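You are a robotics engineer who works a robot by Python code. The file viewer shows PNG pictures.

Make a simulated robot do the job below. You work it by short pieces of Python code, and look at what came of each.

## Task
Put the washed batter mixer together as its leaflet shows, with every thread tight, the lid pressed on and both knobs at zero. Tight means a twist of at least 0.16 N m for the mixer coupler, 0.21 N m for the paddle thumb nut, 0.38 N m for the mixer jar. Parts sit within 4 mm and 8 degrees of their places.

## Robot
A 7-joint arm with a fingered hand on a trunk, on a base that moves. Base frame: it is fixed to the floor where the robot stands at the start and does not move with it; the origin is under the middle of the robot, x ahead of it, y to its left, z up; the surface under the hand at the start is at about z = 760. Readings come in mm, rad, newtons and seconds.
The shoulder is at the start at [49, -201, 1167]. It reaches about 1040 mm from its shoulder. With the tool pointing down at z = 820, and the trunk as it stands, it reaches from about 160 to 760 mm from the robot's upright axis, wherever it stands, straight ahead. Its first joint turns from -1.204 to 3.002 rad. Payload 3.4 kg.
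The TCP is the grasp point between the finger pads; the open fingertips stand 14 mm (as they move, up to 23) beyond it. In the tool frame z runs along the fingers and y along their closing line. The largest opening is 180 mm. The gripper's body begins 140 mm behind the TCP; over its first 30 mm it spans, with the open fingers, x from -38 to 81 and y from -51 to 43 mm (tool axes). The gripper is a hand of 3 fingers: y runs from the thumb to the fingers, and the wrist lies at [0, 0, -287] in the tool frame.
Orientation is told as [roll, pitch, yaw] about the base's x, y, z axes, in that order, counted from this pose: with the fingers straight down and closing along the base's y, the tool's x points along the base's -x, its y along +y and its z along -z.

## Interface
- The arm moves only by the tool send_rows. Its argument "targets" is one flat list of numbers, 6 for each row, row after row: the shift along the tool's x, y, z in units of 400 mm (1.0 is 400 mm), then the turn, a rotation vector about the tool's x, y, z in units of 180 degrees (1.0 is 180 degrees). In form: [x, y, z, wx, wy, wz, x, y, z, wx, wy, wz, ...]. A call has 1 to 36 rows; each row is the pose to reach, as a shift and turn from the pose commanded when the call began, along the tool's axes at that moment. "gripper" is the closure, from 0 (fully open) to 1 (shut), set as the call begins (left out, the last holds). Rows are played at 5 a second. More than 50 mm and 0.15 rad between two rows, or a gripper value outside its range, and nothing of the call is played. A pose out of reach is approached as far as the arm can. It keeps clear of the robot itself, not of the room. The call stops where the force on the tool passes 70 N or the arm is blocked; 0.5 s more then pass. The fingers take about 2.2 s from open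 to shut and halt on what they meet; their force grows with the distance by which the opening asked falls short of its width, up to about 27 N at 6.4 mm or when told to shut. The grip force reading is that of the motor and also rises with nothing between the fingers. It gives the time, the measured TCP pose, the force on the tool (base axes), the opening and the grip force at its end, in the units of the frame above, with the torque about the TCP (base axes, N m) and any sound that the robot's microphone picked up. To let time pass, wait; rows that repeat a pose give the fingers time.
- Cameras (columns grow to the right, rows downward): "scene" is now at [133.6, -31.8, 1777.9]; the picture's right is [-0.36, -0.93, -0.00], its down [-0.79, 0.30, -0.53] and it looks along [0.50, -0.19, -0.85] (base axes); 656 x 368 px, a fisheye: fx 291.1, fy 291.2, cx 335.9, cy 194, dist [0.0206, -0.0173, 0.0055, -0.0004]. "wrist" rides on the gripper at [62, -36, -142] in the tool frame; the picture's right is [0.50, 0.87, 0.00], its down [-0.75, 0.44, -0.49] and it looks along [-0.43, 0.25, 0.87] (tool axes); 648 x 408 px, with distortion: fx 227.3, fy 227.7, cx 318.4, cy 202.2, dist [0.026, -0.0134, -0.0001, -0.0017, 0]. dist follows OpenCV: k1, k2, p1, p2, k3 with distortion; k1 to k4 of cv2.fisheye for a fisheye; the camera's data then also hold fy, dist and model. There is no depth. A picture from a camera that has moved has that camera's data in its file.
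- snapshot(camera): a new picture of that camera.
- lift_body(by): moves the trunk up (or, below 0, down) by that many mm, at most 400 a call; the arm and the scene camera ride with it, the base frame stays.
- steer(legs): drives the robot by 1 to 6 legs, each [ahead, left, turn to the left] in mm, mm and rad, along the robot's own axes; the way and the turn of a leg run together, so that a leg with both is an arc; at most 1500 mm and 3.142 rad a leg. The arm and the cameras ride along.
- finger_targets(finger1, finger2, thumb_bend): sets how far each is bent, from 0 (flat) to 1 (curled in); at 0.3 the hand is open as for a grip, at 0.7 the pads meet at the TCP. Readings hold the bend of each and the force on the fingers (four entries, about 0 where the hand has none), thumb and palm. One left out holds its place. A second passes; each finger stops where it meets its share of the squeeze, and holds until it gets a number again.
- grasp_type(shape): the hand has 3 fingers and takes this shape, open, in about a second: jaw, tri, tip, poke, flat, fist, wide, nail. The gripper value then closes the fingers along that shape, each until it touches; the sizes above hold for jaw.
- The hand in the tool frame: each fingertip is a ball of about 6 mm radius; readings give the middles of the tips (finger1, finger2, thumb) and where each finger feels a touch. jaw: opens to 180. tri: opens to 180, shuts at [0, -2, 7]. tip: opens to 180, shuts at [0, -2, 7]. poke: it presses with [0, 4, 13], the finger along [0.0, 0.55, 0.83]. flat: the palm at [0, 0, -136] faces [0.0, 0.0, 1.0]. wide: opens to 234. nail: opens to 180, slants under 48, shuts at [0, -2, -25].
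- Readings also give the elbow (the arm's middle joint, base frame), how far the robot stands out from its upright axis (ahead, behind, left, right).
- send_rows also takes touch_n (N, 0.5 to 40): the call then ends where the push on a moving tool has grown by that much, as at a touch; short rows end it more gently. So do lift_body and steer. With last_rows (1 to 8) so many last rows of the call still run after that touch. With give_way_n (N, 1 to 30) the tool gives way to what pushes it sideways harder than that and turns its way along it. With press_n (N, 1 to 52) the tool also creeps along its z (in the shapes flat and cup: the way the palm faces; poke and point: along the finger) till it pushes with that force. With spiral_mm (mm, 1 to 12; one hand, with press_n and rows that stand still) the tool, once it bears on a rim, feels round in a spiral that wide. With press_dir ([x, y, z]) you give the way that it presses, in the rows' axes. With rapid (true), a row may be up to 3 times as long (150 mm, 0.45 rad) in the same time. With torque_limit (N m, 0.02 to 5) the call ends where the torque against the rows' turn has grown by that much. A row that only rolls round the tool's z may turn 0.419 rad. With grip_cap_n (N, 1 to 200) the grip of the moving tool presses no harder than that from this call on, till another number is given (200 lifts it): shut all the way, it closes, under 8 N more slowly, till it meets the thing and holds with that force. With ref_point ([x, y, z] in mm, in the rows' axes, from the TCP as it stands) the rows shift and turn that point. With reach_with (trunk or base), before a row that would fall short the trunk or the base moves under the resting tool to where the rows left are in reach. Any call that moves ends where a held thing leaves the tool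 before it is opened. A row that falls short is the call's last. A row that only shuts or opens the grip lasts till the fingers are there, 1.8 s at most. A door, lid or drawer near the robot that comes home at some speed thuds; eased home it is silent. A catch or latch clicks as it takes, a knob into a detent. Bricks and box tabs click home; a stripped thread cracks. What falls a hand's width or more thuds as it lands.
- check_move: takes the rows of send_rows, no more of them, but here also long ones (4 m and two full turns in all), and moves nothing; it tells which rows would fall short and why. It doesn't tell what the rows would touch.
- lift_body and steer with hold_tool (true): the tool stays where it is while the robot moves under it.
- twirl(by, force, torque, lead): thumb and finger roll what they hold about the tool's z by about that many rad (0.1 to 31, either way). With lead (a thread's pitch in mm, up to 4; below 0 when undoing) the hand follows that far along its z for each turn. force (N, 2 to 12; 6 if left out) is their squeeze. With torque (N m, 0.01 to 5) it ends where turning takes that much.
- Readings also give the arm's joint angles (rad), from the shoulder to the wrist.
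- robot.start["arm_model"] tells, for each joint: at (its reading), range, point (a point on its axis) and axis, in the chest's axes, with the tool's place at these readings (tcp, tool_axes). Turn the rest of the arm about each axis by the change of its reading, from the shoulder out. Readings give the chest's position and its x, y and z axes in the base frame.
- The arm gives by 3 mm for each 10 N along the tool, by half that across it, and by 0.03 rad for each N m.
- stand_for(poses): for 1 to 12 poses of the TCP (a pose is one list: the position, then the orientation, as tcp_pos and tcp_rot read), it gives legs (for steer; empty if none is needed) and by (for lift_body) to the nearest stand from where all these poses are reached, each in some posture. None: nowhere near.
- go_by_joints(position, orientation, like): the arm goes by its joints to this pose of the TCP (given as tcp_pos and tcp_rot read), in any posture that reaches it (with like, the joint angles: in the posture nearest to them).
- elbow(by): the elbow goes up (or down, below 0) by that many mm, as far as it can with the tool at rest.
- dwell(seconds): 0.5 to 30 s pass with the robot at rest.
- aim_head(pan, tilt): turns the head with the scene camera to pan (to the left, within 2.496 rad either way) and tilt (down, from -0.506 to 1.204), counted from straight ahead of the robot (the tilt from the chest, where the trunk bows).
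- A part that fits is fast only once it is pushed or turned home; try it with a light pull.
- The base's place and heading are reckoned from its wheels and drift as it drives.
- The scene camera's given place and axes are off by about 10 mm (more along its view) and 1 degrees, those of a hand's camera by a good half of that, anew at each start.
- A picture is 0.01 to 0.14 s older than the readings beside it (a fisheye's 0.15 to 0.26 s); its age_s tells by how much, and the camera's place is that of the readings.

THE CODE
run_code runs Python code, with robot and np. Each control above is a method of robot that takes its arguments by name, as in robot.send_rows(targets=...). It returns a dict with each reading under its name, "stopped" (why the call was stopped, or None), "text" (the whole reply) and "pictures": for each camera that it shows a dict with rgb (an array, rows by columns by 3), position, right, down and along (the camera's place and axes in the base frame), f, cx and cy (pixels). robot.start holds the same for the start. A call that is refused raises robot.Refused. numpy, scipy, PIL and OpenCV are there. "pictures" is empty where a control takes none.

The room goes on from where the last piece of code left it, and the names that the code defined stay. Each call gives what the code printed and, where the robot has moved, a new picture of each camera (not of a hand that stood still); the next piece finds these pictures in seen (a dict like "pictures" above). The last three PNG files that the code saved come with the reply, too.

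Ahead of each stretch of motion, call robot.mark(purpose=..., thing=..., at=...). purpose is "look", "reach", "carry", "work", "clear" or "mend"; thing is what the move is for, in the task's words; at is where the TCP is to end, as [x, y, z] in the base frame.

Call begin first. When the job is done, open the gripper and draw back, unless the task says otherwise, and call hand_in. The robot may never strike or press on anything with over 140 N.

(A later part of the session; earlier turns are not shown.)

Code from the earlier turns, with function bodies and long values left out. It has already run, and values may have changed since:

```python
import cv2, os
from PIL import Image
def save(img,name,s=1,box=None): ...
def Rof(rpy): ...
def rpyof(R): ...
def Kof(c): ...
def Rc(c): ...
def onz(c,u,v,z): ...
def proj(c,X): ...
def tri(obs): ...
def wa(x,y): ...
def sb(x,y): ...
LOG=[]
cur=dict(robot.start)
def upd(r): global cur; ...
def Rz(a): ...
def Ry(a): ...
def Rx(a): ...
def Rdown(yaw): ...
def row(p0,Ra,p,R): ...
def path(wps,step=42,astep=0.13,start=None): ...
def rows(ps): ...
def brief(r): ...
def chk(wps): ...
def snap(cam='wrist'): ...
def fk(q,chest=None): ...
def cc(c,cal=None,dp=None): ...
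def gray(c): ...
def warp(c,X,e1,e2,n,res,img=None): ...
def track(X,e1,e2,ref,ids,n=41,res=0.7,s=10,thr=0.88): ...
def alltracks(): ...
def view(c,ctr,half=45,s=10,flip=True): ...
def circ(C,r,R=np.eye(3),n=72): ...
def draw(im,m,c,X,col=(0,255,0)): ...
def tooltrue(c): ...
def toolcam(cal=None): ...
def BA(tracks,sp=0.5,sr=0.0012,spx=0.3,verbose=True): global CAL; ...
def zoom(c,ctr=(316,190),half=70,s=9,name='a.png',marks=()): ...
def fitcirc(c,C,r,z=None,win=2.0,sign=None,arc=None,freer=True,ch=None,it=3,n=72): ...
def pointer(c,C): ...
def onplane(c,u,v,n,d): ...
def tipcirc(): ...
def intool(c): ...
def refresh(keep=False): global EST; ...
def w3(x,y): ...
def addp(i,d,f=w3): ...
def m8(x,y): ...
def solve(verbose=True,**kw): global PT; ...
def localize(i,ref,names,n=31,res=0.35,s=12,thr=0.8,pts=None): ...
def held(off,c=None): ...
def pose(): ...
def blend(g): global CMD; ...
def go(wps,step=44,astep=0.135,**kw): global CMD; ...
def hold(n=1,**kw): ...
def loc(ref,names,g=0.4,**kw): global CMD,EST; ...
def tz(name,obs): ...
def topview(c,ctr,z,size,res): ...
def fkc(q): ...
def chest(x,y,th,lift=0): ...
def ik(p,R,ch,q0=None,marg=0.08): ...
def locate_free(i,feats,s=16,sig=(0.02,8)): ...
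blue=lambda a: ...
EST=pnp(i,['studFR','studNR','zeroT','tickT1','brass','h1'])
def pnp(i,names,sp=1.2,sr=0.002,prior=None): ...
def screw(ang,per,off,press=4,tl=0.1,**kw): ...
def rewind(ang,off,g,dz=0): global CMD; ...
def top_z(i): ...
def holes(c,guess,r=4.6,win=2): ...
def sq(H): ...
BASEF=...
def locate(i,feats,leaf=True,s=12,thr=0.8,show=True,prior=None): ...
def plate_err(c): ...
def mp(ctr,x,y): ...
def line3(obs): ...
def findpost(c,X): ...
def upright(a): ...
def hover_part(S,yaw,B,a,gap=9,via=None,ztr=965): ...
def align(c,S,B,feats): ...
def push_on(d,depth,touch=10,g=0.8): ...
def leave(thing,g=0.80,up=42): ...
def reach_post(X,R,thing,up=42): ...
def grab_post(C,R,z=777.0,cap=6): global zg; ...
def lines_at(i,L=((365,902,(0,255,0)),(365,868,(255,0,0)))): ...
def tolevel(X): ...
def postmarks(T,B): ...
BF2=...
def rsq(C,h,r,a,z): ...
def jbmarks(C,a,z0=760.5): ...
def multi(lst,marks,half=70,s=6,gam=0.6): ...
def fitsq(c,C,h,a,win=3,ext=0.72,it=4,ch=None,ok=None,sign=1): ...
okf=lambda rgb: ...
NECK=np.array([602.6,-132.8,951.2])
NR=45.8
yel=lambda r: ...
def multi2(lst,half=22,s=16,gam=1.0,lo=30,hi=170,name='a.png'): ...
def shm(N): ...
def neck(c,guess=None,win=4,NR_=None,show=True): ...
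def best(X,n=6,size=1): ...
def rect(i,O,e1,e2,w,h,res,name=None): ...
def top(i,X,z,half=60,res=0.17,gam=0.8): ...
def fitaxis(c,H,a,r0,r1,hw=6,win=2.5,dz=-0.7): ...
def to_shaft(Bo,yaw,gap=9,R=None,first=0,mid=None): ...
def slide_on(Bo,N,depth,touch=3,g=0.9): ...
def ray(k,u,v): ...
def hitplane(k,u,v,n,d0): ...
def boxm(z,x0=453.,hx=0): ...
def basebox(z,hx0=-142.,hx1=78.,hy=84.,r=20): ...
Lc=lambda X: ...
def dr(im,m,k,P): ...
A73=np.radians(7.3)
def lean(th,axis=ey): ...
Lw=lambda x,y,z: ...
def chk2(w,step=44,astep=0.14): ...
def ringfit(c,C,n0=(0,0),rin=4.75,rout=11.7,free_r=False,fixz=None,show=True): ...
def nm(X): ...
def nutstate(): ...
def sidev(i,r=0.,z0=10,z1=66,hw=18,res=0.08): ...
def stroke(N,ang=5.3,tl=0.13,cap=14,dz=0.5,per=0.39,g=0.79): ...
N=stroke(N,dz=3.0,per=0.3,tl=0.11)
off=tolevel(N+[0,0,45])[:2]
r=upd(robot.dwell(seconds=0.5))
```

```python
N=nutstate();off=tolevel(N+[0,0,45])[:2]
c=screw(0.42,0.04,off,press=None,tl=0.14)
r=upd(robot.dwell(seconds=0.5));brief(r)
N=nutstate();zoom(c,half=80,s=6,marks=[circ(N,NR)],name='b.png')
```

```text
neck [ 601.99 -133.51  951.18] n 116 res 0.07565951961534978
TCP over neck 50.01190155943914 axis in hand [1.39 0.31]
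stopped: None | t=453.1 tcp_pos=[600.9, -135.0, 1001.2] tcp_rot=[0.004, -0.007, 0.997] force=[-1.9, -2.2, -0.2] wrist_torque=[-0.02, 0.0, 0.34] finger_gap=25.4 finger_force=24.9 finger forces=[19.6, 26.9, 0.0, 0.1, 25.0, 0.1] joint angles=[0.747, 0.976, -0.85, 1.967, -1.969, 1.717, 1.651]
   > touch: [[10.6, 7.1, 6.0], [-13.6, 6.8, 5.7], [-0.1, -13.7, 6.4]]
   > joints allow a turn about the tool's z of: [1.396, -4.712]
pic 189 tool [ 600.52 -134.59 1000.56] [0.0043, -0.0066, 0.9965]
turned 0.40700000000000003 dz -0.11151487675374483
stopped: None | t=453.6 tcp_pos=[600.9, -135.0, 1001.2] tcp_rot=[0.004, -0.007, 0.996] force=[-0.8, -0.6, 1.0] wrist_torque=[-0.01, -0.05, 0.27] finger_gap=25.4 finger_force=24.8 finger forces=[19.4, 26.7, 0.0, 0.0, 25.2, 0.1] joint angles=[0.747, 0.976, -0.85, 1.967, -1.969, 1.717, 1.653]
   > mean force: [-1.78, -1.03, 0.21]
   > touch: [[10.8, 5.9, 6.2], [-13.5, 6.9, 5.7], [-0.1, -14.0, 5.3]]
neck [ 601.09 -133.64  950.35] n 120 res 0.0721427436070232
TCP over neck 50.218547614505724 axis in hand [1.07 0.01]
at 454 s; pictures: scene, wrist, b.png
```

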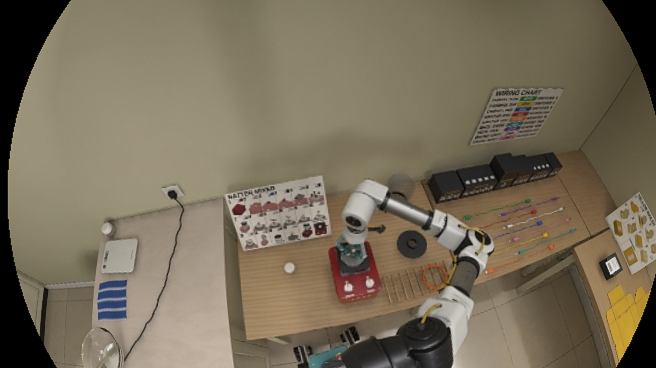

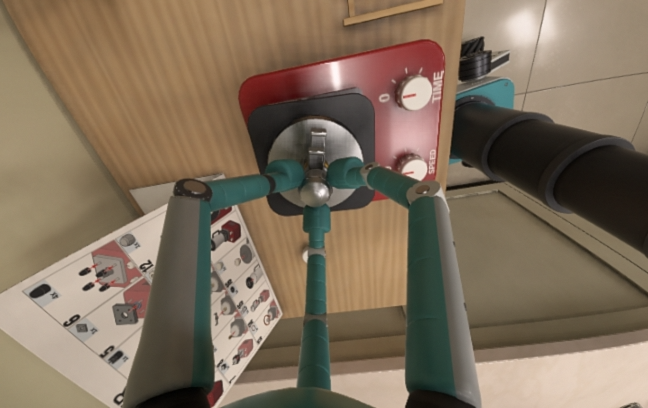

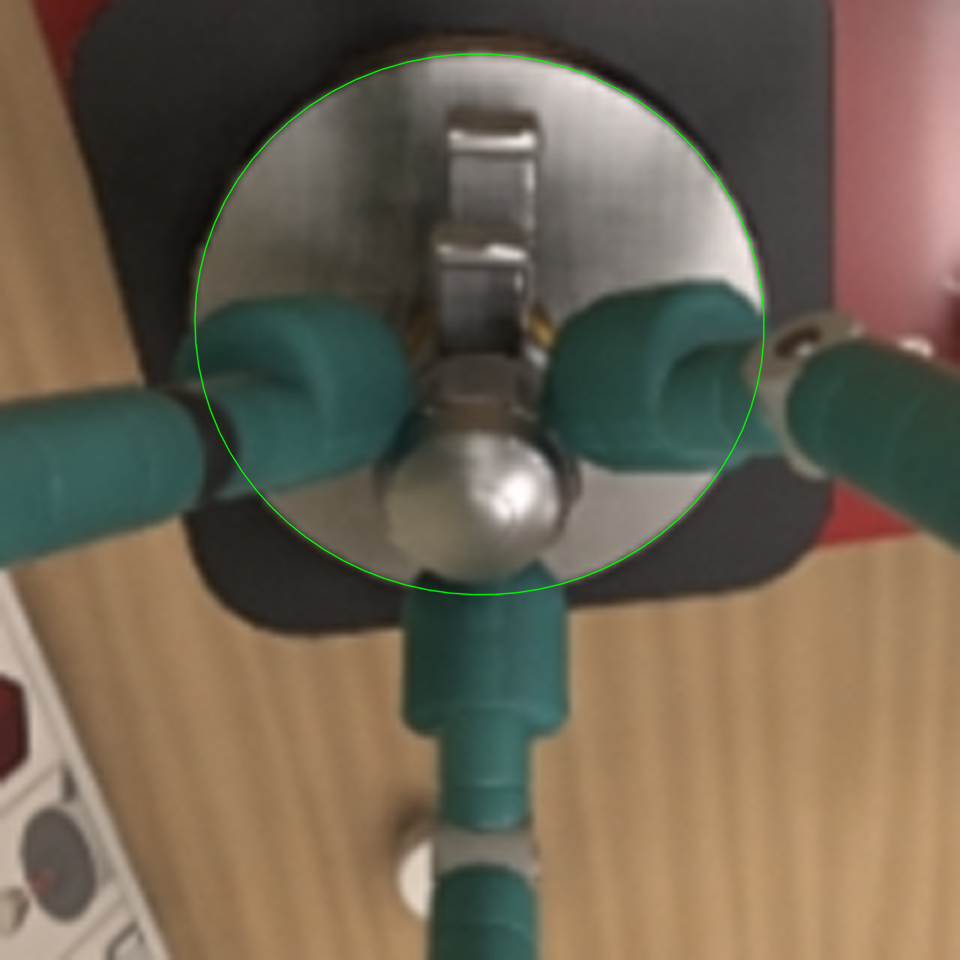

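```python
leave('paddle thumb nut',0.76,45)
p,R=pose()
c=go([(p+[0,0,46],R,23)]);i=len(LOG)-1
N=neck(c);locate(i,BASEF+BF2);N=neck(c,guess=NECK)
print('long',np.degrees(fitaxis(c,N+[0,0,20],np.radians(95),29,36)),'short',np.degrees(fitaxis(c,N+[0,0,28],np.radians(95),15,21)))
okf2=lambda rgb:(rgb[:5].max()<90) and (rgb[-5:].max(1).min()>95) and (rgb[:,1]<=rgb[:,0]+6).all()
print(fitsq(c,[602,-133,935.3],60,A73,ok=okf2))
zoom(c,ctr=(316,170),half=70,s=7,name='b.png')
G=np.array([532,-485,780.]);print(best(G,14))
multi2([(LOG[j],G,[circ(G,55),circ(G,47)]) for j in (187,169,162,54)],half=60,s=6,lo=0,hi=230)
```

```text
stopped: None | t=455.1 tcp_pos=[601.3, -134.7, 1001.0] tcp_rot=[0.004, -0.01, 0.986] force=[0.5, -0.1, -0.2] wrist_torque=[0.02, 0.01, -0.01] finger_gap=42.1 finger_force=0.1 finger forces=[0.1, 0.1, 0.0, 0.0, 0.0, 0.0] joint angles=[0.747, 0.976, -0.848, 1.967, -1.969, 1.716, 1.662]
   > mean force: [-0.54, -0.33, 0.55]
   > joints allow a turn about the tool's z of: [1.396, -4.712]
pic 190 tool [ 601.83 -134.29 1000.64] [0.0038, -0.0081, 0.985]
stopped: None | t=456.2 tcp_pos=[602.4, -134.2, 1046.2] tcp_rot=[0.007, -0.009, 0.986] force=[-0.4, 0.8, 0.1] wrist_torque=[0.0, 0.0, 0.02] finger_gap=41.8 finger_force=0.1 finger forces=[0.0, 0.0, 0.0, 0.1, 0.0, 0.0] joint angles=[0.817, 0.977, -0.812, 1.997, -1.899, 1.805, 1.684]
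   > joints allow a turn about the tool's z of: [1.396, -4.712]
pic 191 tool [ 602.12 -134.78 1047.15] [0.0051, -0.009, 0.9853]
   err [ 1.6  -0.19  0.58]
neck [ 601.9  -133.76  949.98] n 126 res 0.07683723806882375
locate 3 36 [-0.05 -0.02 -0.08] [-1.41  1.41  0.75] [0.1 0.1 0.1]
neck [ 600.51 -132.42  950.67] n 125 res 0.07873440566099327
axis 91.94922375299811 [0.84 0.68] 0.5262853559414256
axis 91.16757041093875 [ 1.6  -0.51] 1.0777406254447943
long 91.94922375299811 short 91.16757041093875
(array([ 600.75, -133.39,  935.3 ]), np.float64(61.302609873183066), np.float64(5.875745004667892), np.float64(0.36610028339378836), 76)
[(228, 55, [77.0, 87.0]), (228, 56, [77.0, 87.0]), (276, 57, [168.0, 93.0]), (283, 54, [158.0, 83.0]), (364, 82, [365.0, 111.0]), (364, 83, [361.0, 117.0]), (468, 38, [603.0, 125.0]), (476, 52, [570.0, 188.0]), (478, 51, [570.0, 191.0]), (483, 49, [549.0, 213.0]), (484, 50, [548.0, 216.0]), (485, 135, [227.0, 391.0]), (488, 37, [80.0, 196.0]), (495, 134, [232.0, 370.0])]
at 456 s; pictures: scene, wrist, b.png, a.png
```

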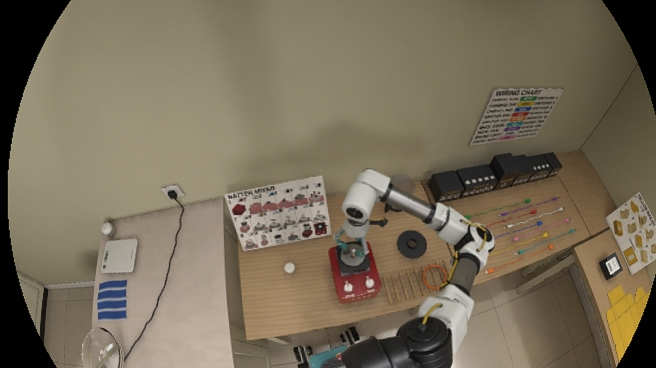

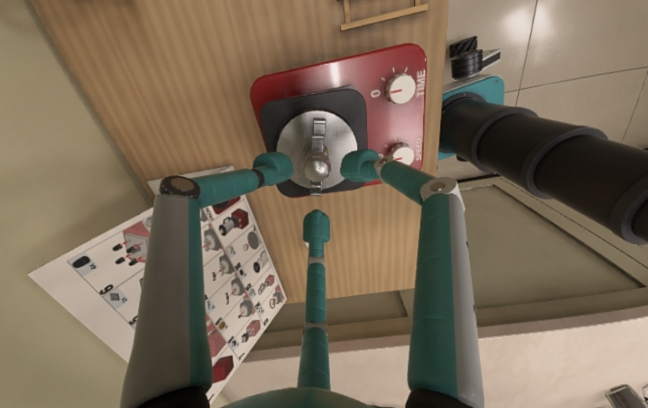

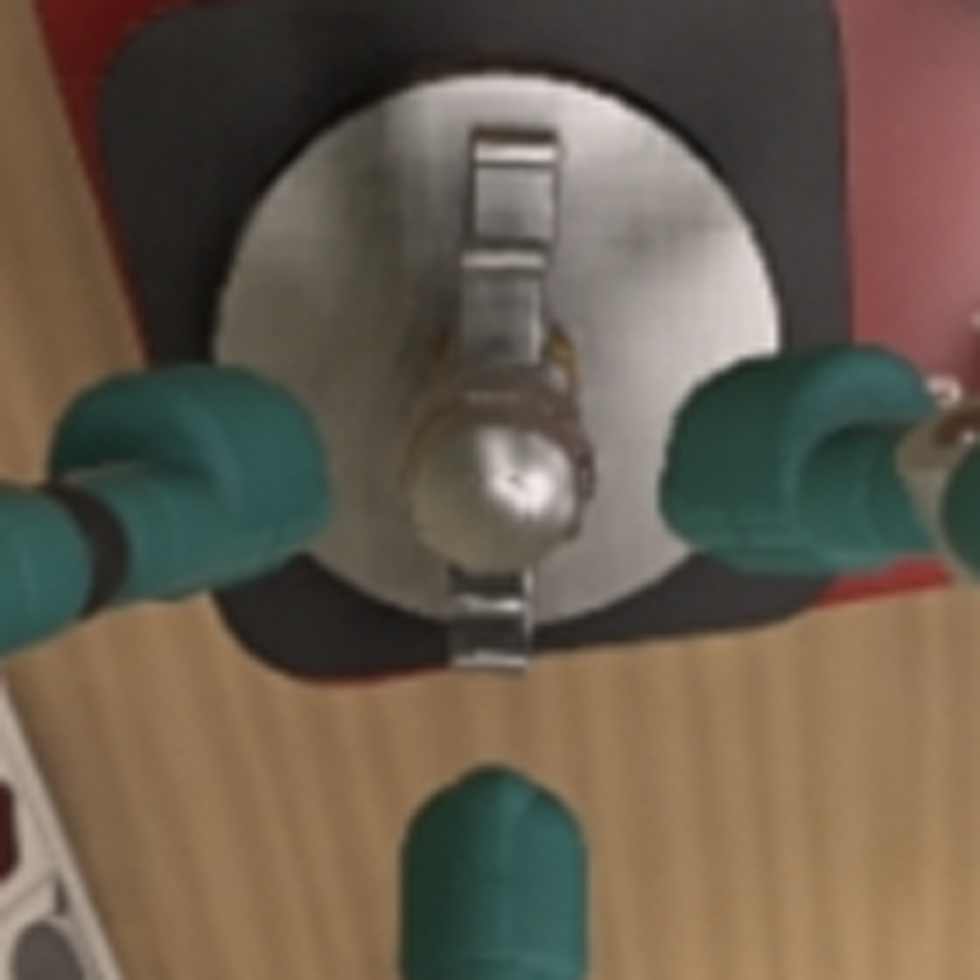

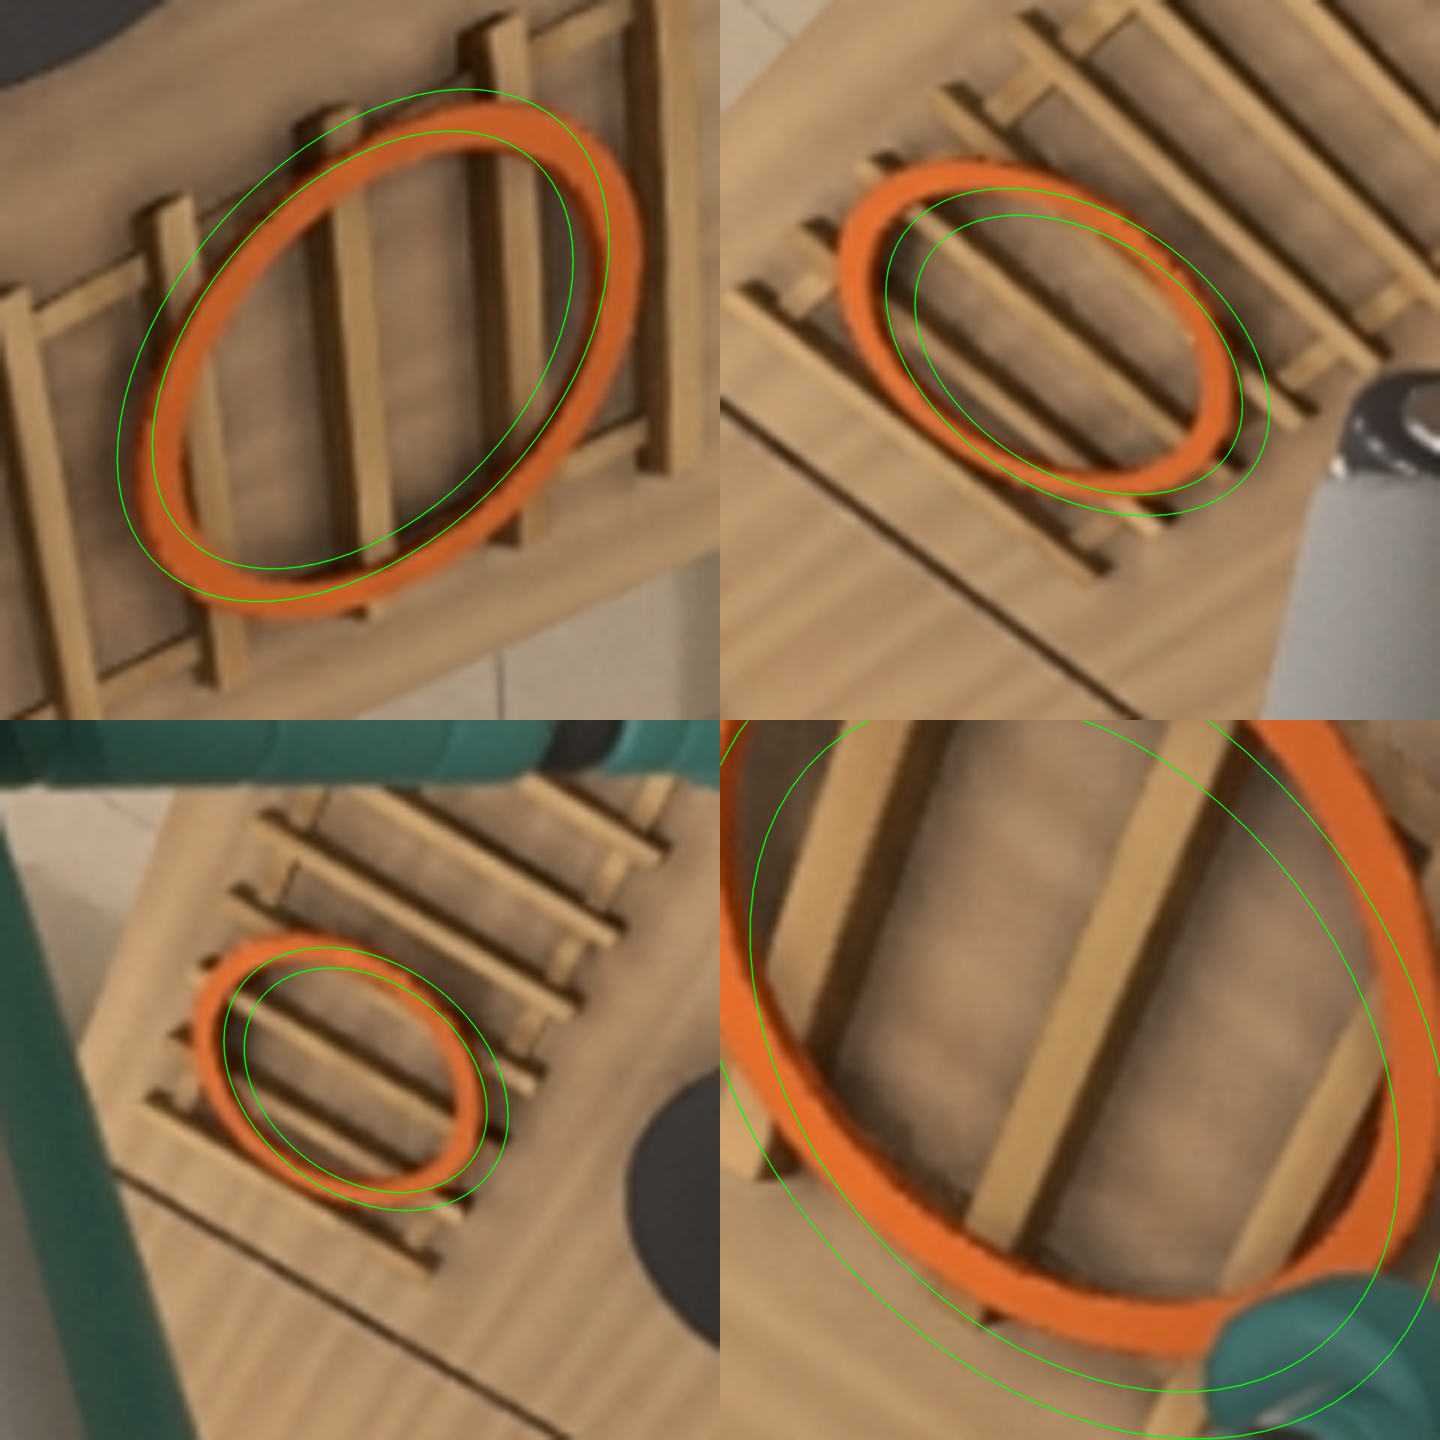

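```python
ims=[]
for j in (132,165,183,187,188,191):
    N_=neck(LOG[j],show=False)
    im=top(j,N_,N_[2]+27,half=65,res=0.25,gam=0.8)
    for a_ in (97.3,):
        e=np.array([np.cos(np.radians(a_)),np.sin(np.radians(a_))]);cv2.line(im,(int((65-60*e[1])/.25),int((65-60*e[0])/.25)),(int((65+60*e[1])/.25),int((65+60*e[0])/.25)),(255,0,0),1)
    ims.append(im)
Image.fromarray(np.vstack([np.hstack(ims[:3]),np.hstack(ims[3:])])).save('a.png')
```

```text
at 456 s; pictures: a.png
```

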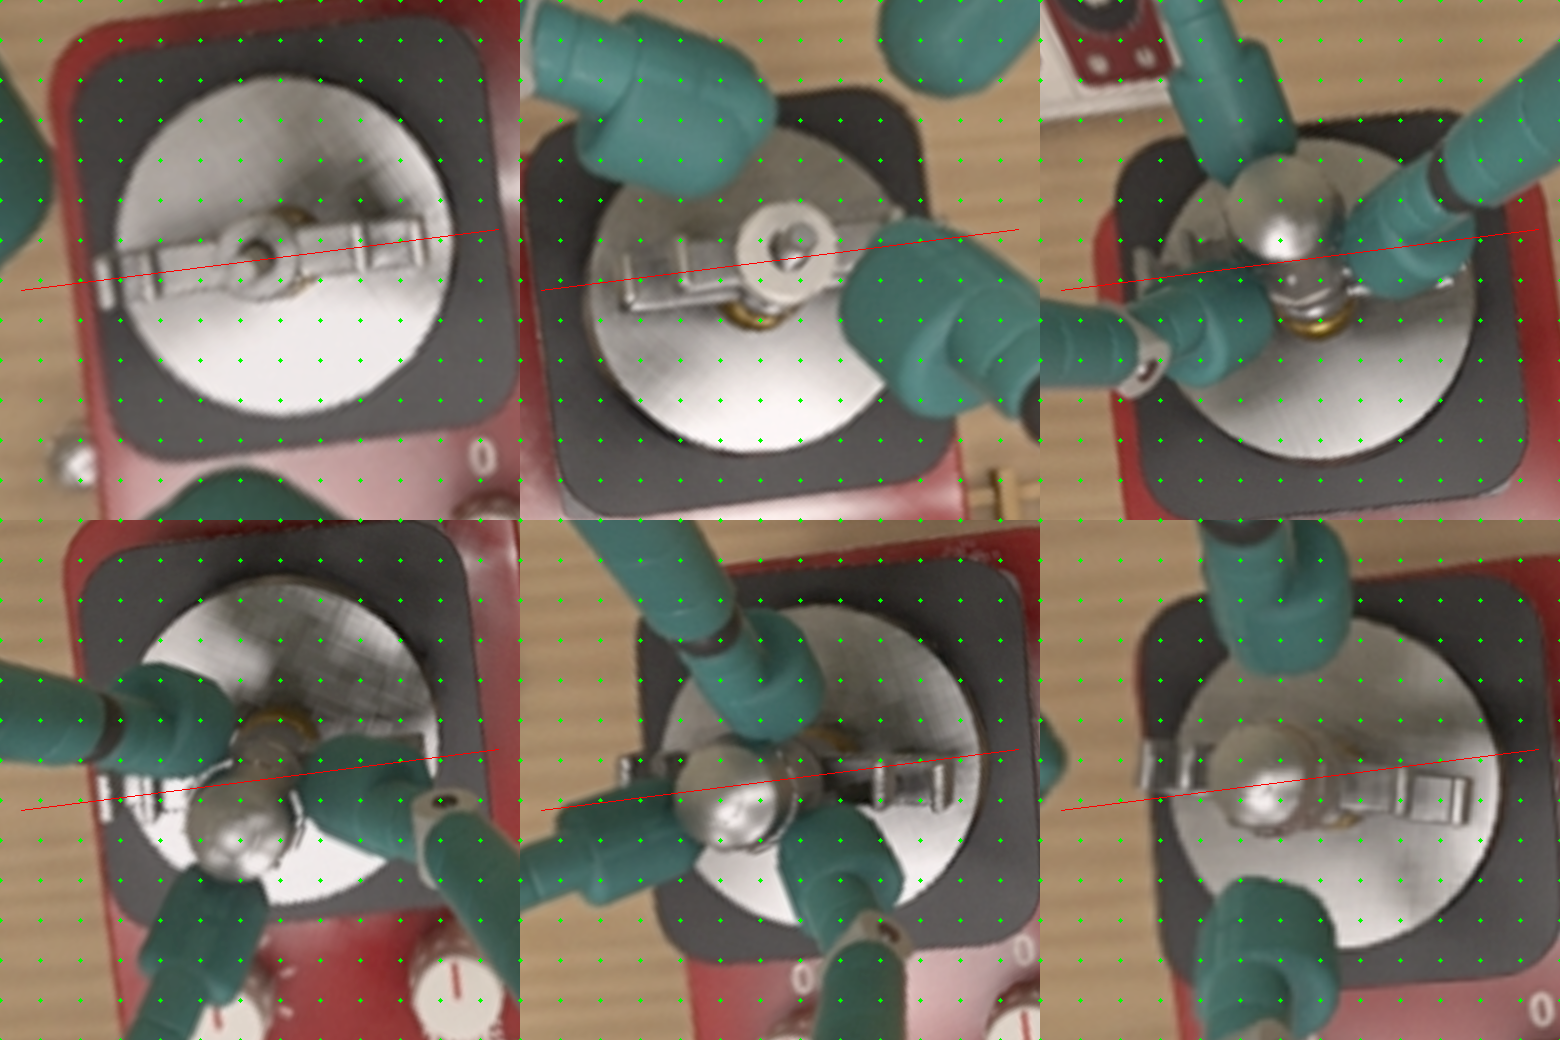

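```python
N0=np.array([602.0,-133.8,950.5]);aP=np.radians(83.6)
ea=np.array([np.cos(aP),np.sin(aP),0]);et=np.array([-ea[1],ea[0],0]);yP=np.radians(89)
rth=71.;tipP=N0+22.5*ea-17*et
T=tipP+Rz(yP)@[0,rth,0]
robot.mark(purpose='mend',thing='paddles',at=[T[0],T[1],978])
c=go([(np.r_[T[:2],1035],Rdown(yP),12),(np.r_[T[:2],1003],Rdown(yP),11)],gripper=0.278);tipcirc()
N=neck(c,guess=N0);th=EST[0]+EST[1]@np.array(cur['fingertips'][2]);print(N,(th-N)@ea,(th-N)@et,(th-N)[2])
save(c['rgb'],'b.png',2)
```

```text
stopped: None | t=458.3 tcp_pos=[551.2, -113.4, 1002.3] tcp_rot=[0.004, 0.007, 1.544] force=[0.2, 0.0, 0.6] wrist_torque=[-0.01, -0.02, -0.02] finger_gap=131.1 finger_force=0.0 finger forces=[0.1, 0.1, 0.0, 0.0, 0.0, 0.0] joint angles=[0.773, 0.951, -0.929, 2.093, -1.974, 1.745, 1.264]
   > joints allow a turn about the tool's z of: [1.92, -4.363]
pic 192 tool [ 551.37 -111.95 1002.59] [0.0051, 0.0064, 1.5465]
   err [ 0.96  0.15 -0.41]
tips [[60.5, 35.7, 7.9], [-60.5, 35.5, 8.3], [-0.3, -71.5, 7.4]] centre [ 0.06 -0.86] r 70.63837828894762
neck [ 601.9 -133.2  950.3] n 157 res 0.07753096427508163
[ 601.9 -133.2  950.3] 21.971140460447298 -18.588083781911074 44.525715079055885
at 458 s; pictures: scene, wrist, b.png
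```

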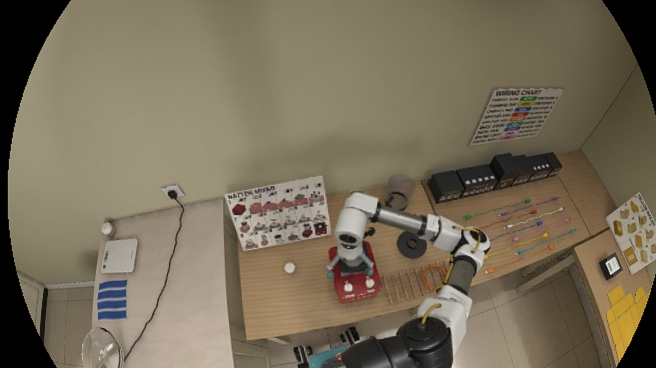

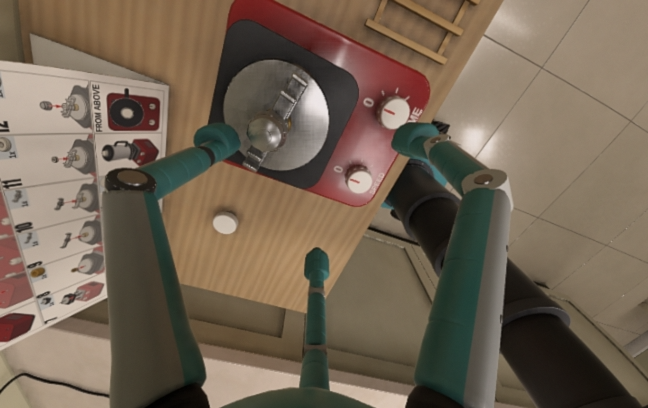

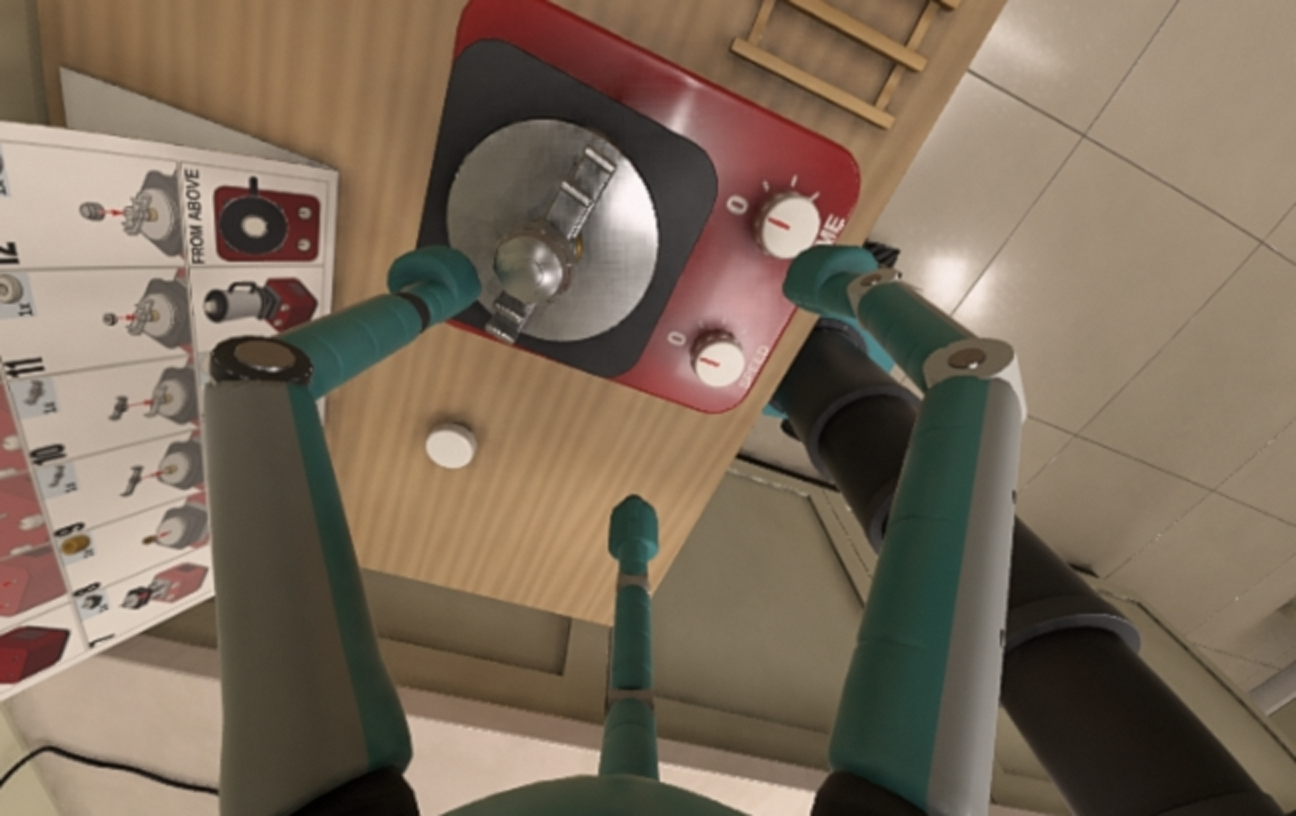

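```python
p,R=pose();pd=Rz(np.radians(6))@et
c=go([(p+[0,0,-24]+0.5*ea,R,8),(p+[0,0,-24]+0.5*ea+12*pd,R,2)],touch_n=6)
N=neck(c,guess=N0);th=EST[0]+EST[1]@np.array(cur['fingertips'][2]);print(N,(th-N)@ea,(th-N)@et,(th-N)[2])
def padview(js):
    ims=[]
    for j in js:
        N_=neck(LOG[j],guess=N0,show=False);im=top(j,N_,N_[2]+27,half=65,res=0.18,gam=0.7)
        for a_ in (97.3,):
            e=np.array([np.cos(np.radians(a_)),np.sin(np.radians(a_))]);cv2.line(im,(int((65-60*e[1])/.18),int((65-60*e[0])/.18)),(int((65+60*e[1])/.18),int((65+60*e[0])/.18)),(255,0,0),1)
        ims.append(im)
    Image.fromarray(np.hstack(ims)).save('a.png')
padview([192,len(LOG)-1])
```

```text
stopped: None | t=461.0 tcp_pos=[540.9, -111.7, 978.2] tcp_rot=[0.004, 0.007, 1.544] force=[2.5, -0.3, 0.0] wrist_torque=[0.03, 0.01, 0.05] finger_gap=131.0 finger_force=0.0 finger forces=[0.0, 0.1, 0.0, 0.0, 2.7, 0.0] joint angles=[0.73, 0.951, -0.951, 2.103, -2.021, 1.705, 1.278]
   > touch: [-, -, [-0.4, -70.5, 0.2]]
   > joints allow a turn about the tool's z of: [1.92, -4.363]
pic 193 tool [ 539.8  -110.76  979.53] [0.0028, 0.0043, 1.5467]
   err [0.99 0.7  0.68]
neck [ 600.41 -132.89  951.14] n 158 res 0.07334717207538871
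[ 600.41 -132.89  951.14] 21.367322993892923 -10.929819653054267 21.59203012989167
at 461 s; pictures: scene, wrist, a.png
```

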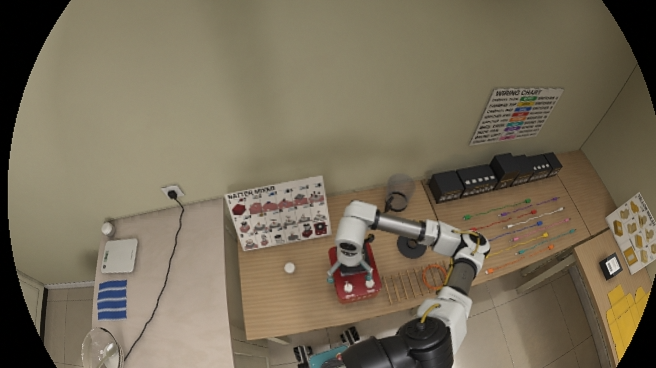

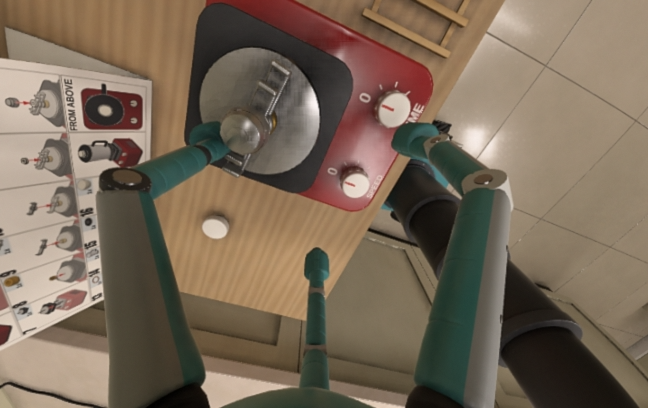

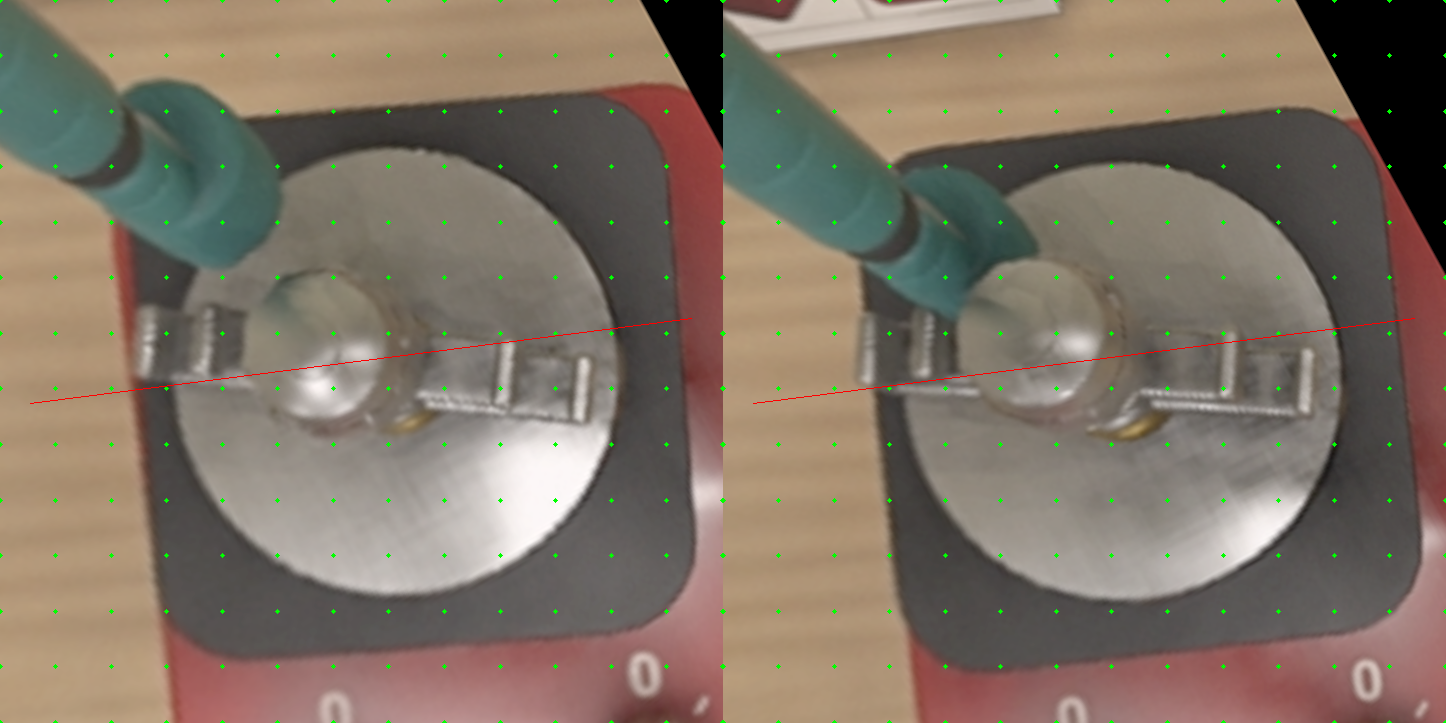

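```python
p,R=pose()
c=go([(p+5.5*Rz(np.radians(8))@et,R,1.4)],touch_n=4.5)
N=neck(c,guess=N0);th=EST[0]+EST[1]@np.array(cur['fingertips'][2]);print(N,(th-N)@ea,(th-N)@et,(th-N)[2])
padview([193,len(LOG)-1])
```

```text
stopped: None | t=462.5 tcp_pos=[535.6, -111.7, 979.1] tcp_rot=[0.002, 0.007, 1.542] force=[3.3, -0.3, 0.1] wrist_torque=[0.01, -0.02, 0.02] finger_gap=130.6 finger_force=0.0 finger forces=[0.0, 0.0, 0.0, 0.0, 4.5, 0.0] joint angles=[0.724, 0.955, -0.951, 2.117, -2.023, 1.707, 1.29]
   > touch: [-, -, [-1.1, -70.8, 5.3]]
   > joints allow a turn about the tool's z of: [1.92, -4.363]
pic 194 tool [ 536.01 -110.41  978.91] [0.001, 0.0053, 1.544]
   err [ 2.36  0.96 -0.18]
neck [ 599.61 -131.05  950.43] n 158 res 0.07563690592188181
[ 599.61 -131.05  950.43] 19.48715393240304 -7.342395653610629 21.609083021759943
at 462 s; pictures: scene, wrist, a.png
```

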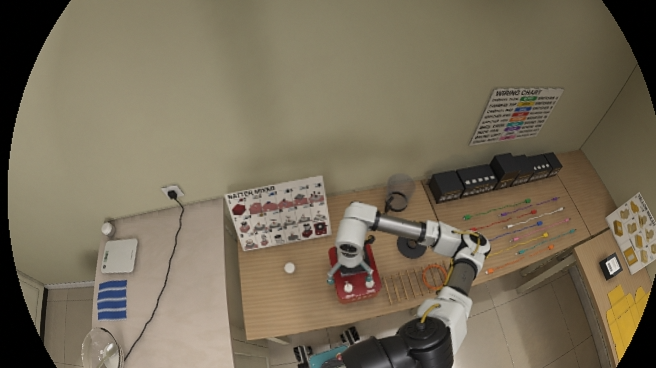

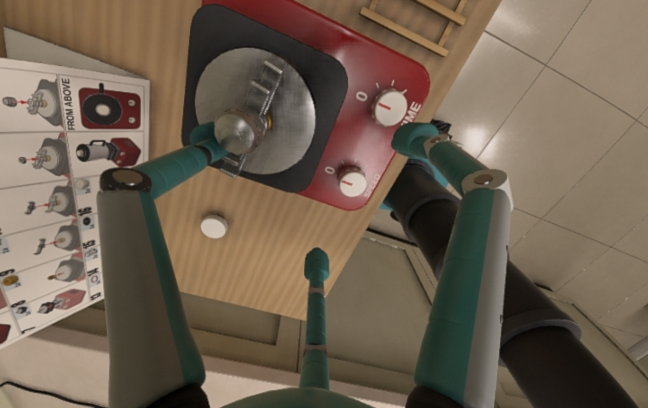

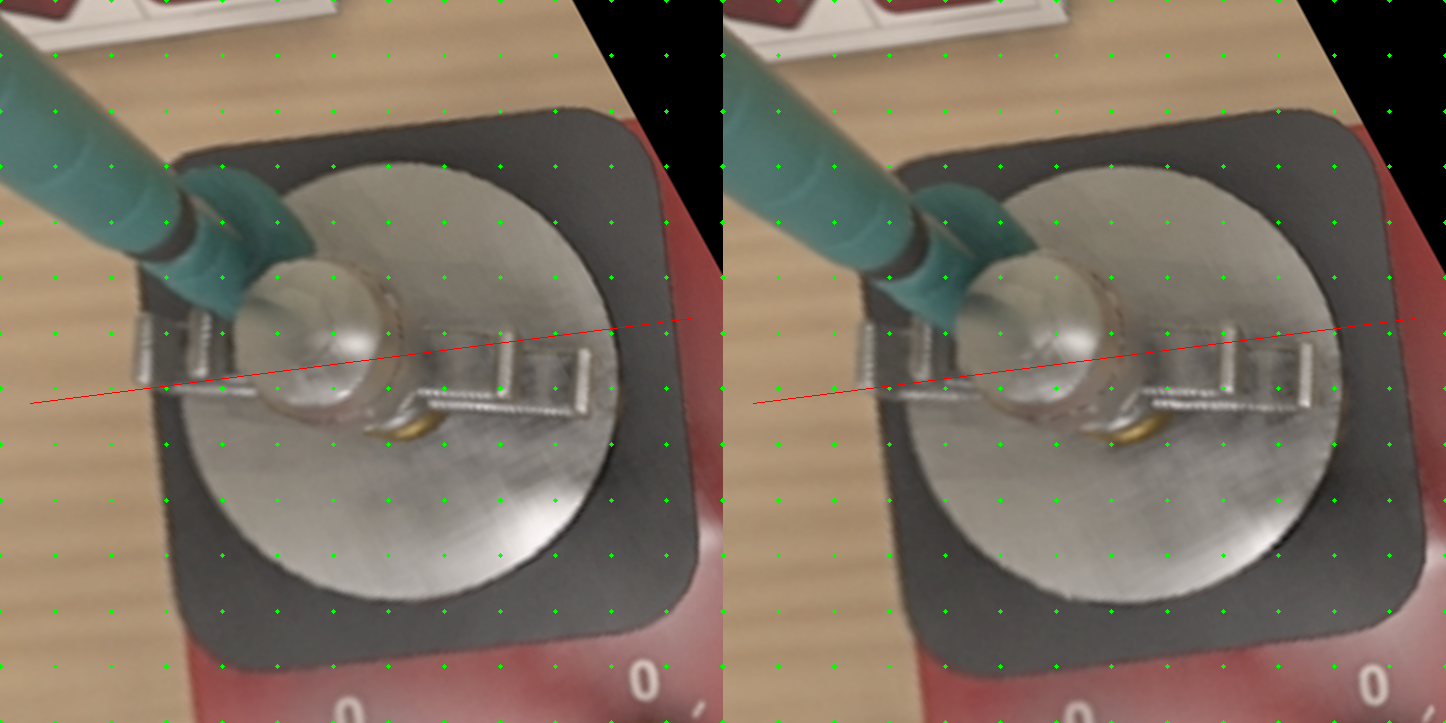

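```python
p,R=pose()
c=go([(p+4.2*Rz(np.radians(3))@et,R,1.1)],touch_n=3.5)
N=neck(c,guess=N0);th=EST[0]+EST[1]@np.array(cur['fingertips'][2]);print(N,(th-N)@ea,(th-N)@et,(th-N)[2])
padview([194,len(LOG)-1])
```

```text
stopped: stopped in row 4: the force on the tool changed by as much as was asked; the commanded pose now lies on the row's line, as far along as the tool got | t=464.1 tcp_pos=[537.6, -110.6, 979.4] tcp_rot=[-0.006, 0.001, 1.541] force=[6.6, 0.0, 0.5] wrist_torque=[0.03, -0.07, 0.0] finger_gap=131.4 finger_force=0.0 finger forces=[0.0, 0.0, 0.1, 0.0, 7.1, 0.0] joint angles=[0.724, 0.956, -0.949, 2.126, -2.028, 1.707, 1.297]
   > touch: [-, -, [-0.5, -70.2, 5.2]]
   > joints allow a turn about the tool's z of: [1.92, -4.363]
   > stopped in row 4: the force on the tool changed by as much as was asked; the commanded pose now lies on the row's line, as far along as the tool got
pic 195 tool [ 536.81 -110.3   980.13] [-0.0066, 0.0023, 1.5405]
   err [6.53 0.49 1.1 ]
neck [ 600.1  -131.41  950.91] n 158 res 0.07553378162189651
[ 600.1  -131.41  950.91] 19.891916079200943 -5.549927555634555 21.878980407899462
at 464 s; pictures: scene, wrist, a.png
```

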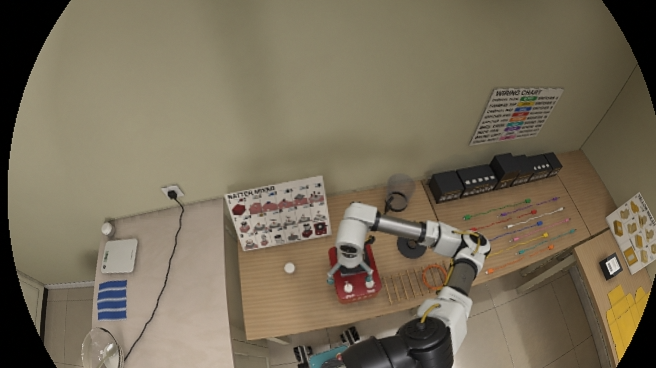

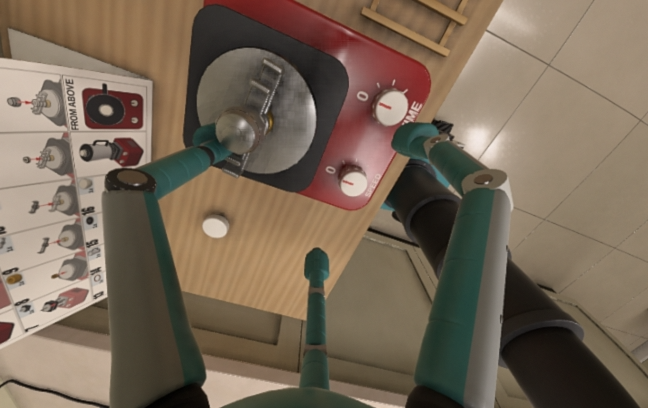

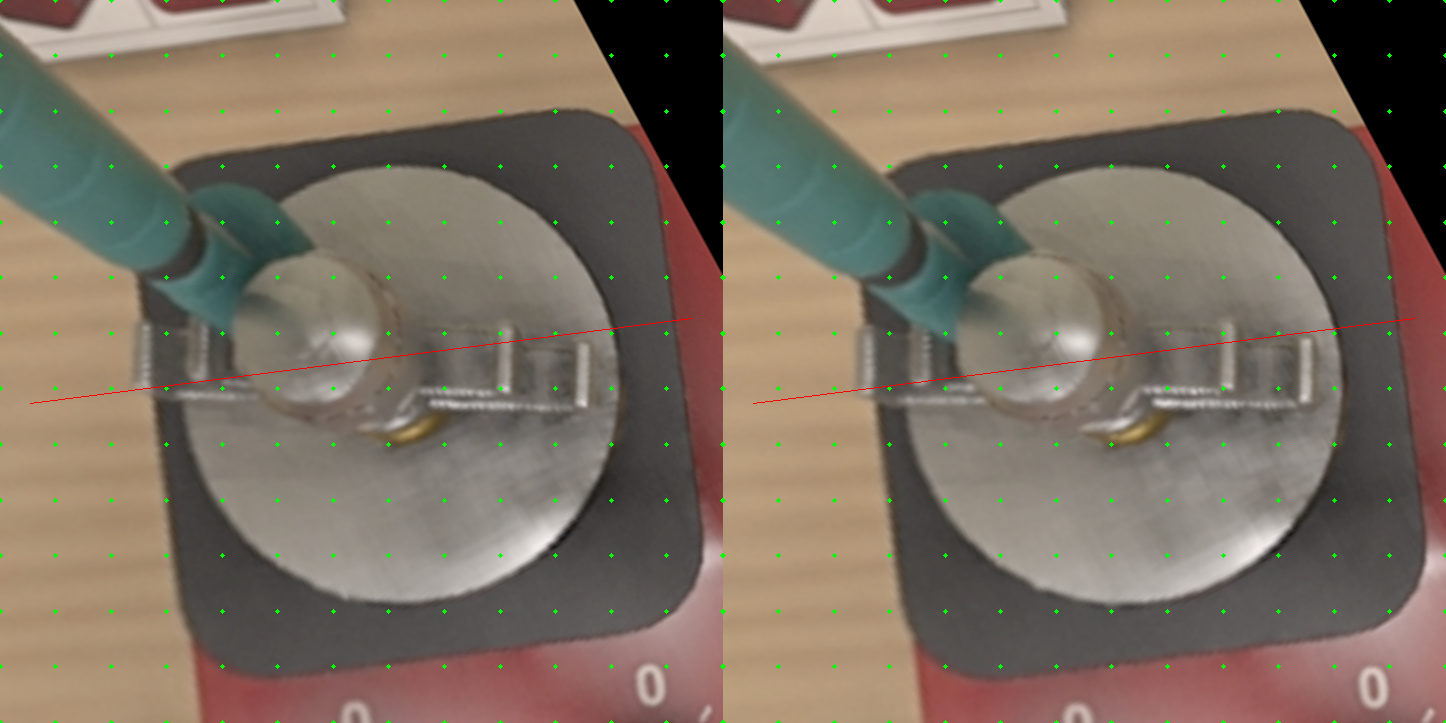

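```python
import inspect
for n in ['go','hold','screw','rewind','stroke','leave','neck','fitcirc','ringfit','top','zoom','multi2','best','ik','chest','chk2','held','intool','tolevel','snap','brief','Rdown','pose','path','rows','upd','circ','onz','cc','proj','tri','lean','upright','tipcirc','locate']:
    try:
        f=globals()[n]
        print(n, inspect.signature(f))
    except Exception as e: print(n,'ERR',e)
print(pose())
print(cur.keys())
print(cur['text'])
```

```text
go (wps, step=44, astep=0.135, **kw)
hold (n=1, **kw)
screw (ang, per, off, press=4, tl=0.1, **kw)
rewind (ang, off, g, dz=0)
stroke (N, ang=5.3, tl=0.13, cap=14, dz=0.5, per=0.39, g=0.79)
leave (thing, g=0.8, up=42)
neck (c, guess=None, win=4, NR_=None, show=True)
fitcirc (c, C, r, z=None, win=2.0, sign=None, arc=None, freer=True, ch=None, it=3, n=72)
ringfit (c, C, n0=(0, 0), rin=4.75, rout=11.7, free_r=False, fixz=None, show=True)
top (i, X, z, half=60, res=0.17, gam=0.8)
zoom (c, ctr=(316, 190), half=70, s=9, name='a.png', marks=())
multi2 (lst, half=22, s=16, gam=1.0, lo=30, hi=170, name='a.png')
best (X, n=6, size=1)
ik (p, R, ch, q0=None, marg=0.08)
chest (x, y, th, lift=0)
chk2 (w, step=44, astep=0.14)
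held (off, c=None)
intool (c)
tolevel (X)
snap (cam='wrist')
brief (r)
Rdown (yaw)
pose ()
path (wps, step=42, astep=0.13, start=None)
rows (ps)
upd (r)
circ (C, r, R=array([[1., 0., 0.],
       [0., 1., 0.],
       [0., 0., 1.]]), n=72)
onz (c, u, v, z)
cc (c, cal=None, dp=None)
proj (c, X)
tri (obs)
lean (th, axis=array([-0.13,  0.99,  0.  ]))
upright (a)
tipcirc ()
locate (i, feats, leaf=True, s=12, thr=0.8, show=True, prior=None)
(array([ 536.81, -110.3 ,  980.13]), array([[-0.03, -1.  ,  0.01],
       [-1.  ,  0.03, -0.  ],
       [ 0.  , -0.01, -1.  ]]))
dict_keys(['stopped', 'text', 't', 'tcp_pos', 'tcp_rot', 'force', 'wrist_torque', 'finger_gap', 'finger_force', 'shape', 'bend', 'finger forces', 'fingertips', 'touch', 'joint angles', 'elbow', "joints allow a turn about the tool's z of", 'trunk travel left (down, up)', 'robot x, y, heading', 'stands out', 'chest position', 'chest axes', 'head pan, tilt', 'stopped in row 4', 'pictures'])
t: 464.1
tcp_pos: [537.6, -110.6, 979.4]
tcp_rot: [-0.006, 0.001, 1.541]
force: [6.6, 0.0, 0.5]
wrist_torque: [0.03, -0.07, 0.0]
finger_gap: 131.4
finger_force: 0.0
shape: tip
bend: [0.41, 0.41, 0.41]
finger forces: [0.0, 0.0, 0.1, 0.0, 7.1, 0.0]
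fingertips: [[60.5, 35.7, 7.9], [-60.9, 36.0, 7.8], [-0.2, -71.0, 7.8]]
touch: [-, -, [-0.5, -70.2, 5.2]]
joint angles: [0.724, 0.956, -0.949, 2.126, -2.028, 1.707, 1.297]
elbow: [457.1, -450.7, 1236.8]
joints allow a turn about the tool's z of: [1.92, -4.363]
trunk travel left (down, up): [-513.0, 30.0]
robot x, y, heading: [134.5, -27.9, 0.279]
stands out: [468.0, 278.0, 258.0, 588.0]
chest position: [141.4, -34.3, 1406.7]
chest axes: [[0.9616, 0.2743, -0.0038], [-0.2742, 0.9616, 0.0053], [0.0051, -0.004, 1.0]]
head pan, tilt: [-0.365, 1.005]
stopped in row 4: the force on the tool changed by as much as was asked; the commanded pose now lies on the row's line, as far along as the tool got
at 464 s; pictures: none, as the robot has not moved
```

```python
s1=snap('scene'); 
print(type(s1), len(LOG))
print(best(np.array([523,-487,779.]),12))
for k,c in enumerate(LOG[-3:]): print(type(c), c.keys() if isinstance(c,dict) else '')
```

```text
pic 196 scene
<class 'dict'> 197
[(225, 56, [81.0, 73.0]), (226, 55, [81.0, 73.0]), (274, 57, [172.0, 84.0]), (281, 54, [162.0, 73.0]), (368, 82, [364.0, 118.0]), (368, 83, [360.0, 124.0]), (398, 88, [349.0, 20.0]), (473, 38, [602.0, 131.0]), (481, 52, [567.0, 194.0]), (483, 51, [567.0, 196.0]), (484, 135, [221.0, 390.0]), (488, 49, [546.0, 218.0])]
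<class 'dict'> dict_keys(['position', 'right', 'down', 'along', 'f', 'cx', 'cy', 'fy', 'dist', 'model', 'age_s', 'rgb', 'cam', 'tips', 'tcp', 'q'])
<class 'dict'> dict_keys(['position', 'right', 'down', 'along', 'f', 'cx', 'cy', 'fy', 'dist', 'model', 'age_s', 'rgb', 'cam', 'tips', 'tcp', 'q'])
<class 'dict'> dict_keys(['position', 'right', 'down', 'along', 'f', 'cx', 'cy', 'fy', 'dist', 'model', 'age_s', 'rgb', 'tcp', 'cam', 'tips'])
at 464 s; pictures: none, as the robot has not moved
```

```python
from PIL import Image
import cv2
def big(i,name,s=2):
    im=Image.fromarray(LOG[i]['rgb']); im=im.resize((im.width*s,im.height*s),Image.LANCZOS); im.save(name)
big(196,'a.png'); big(55,'b.png'); big(187,'c.png')
```

```text
at 464 s; pictures: a.png, b.png, c.png
```

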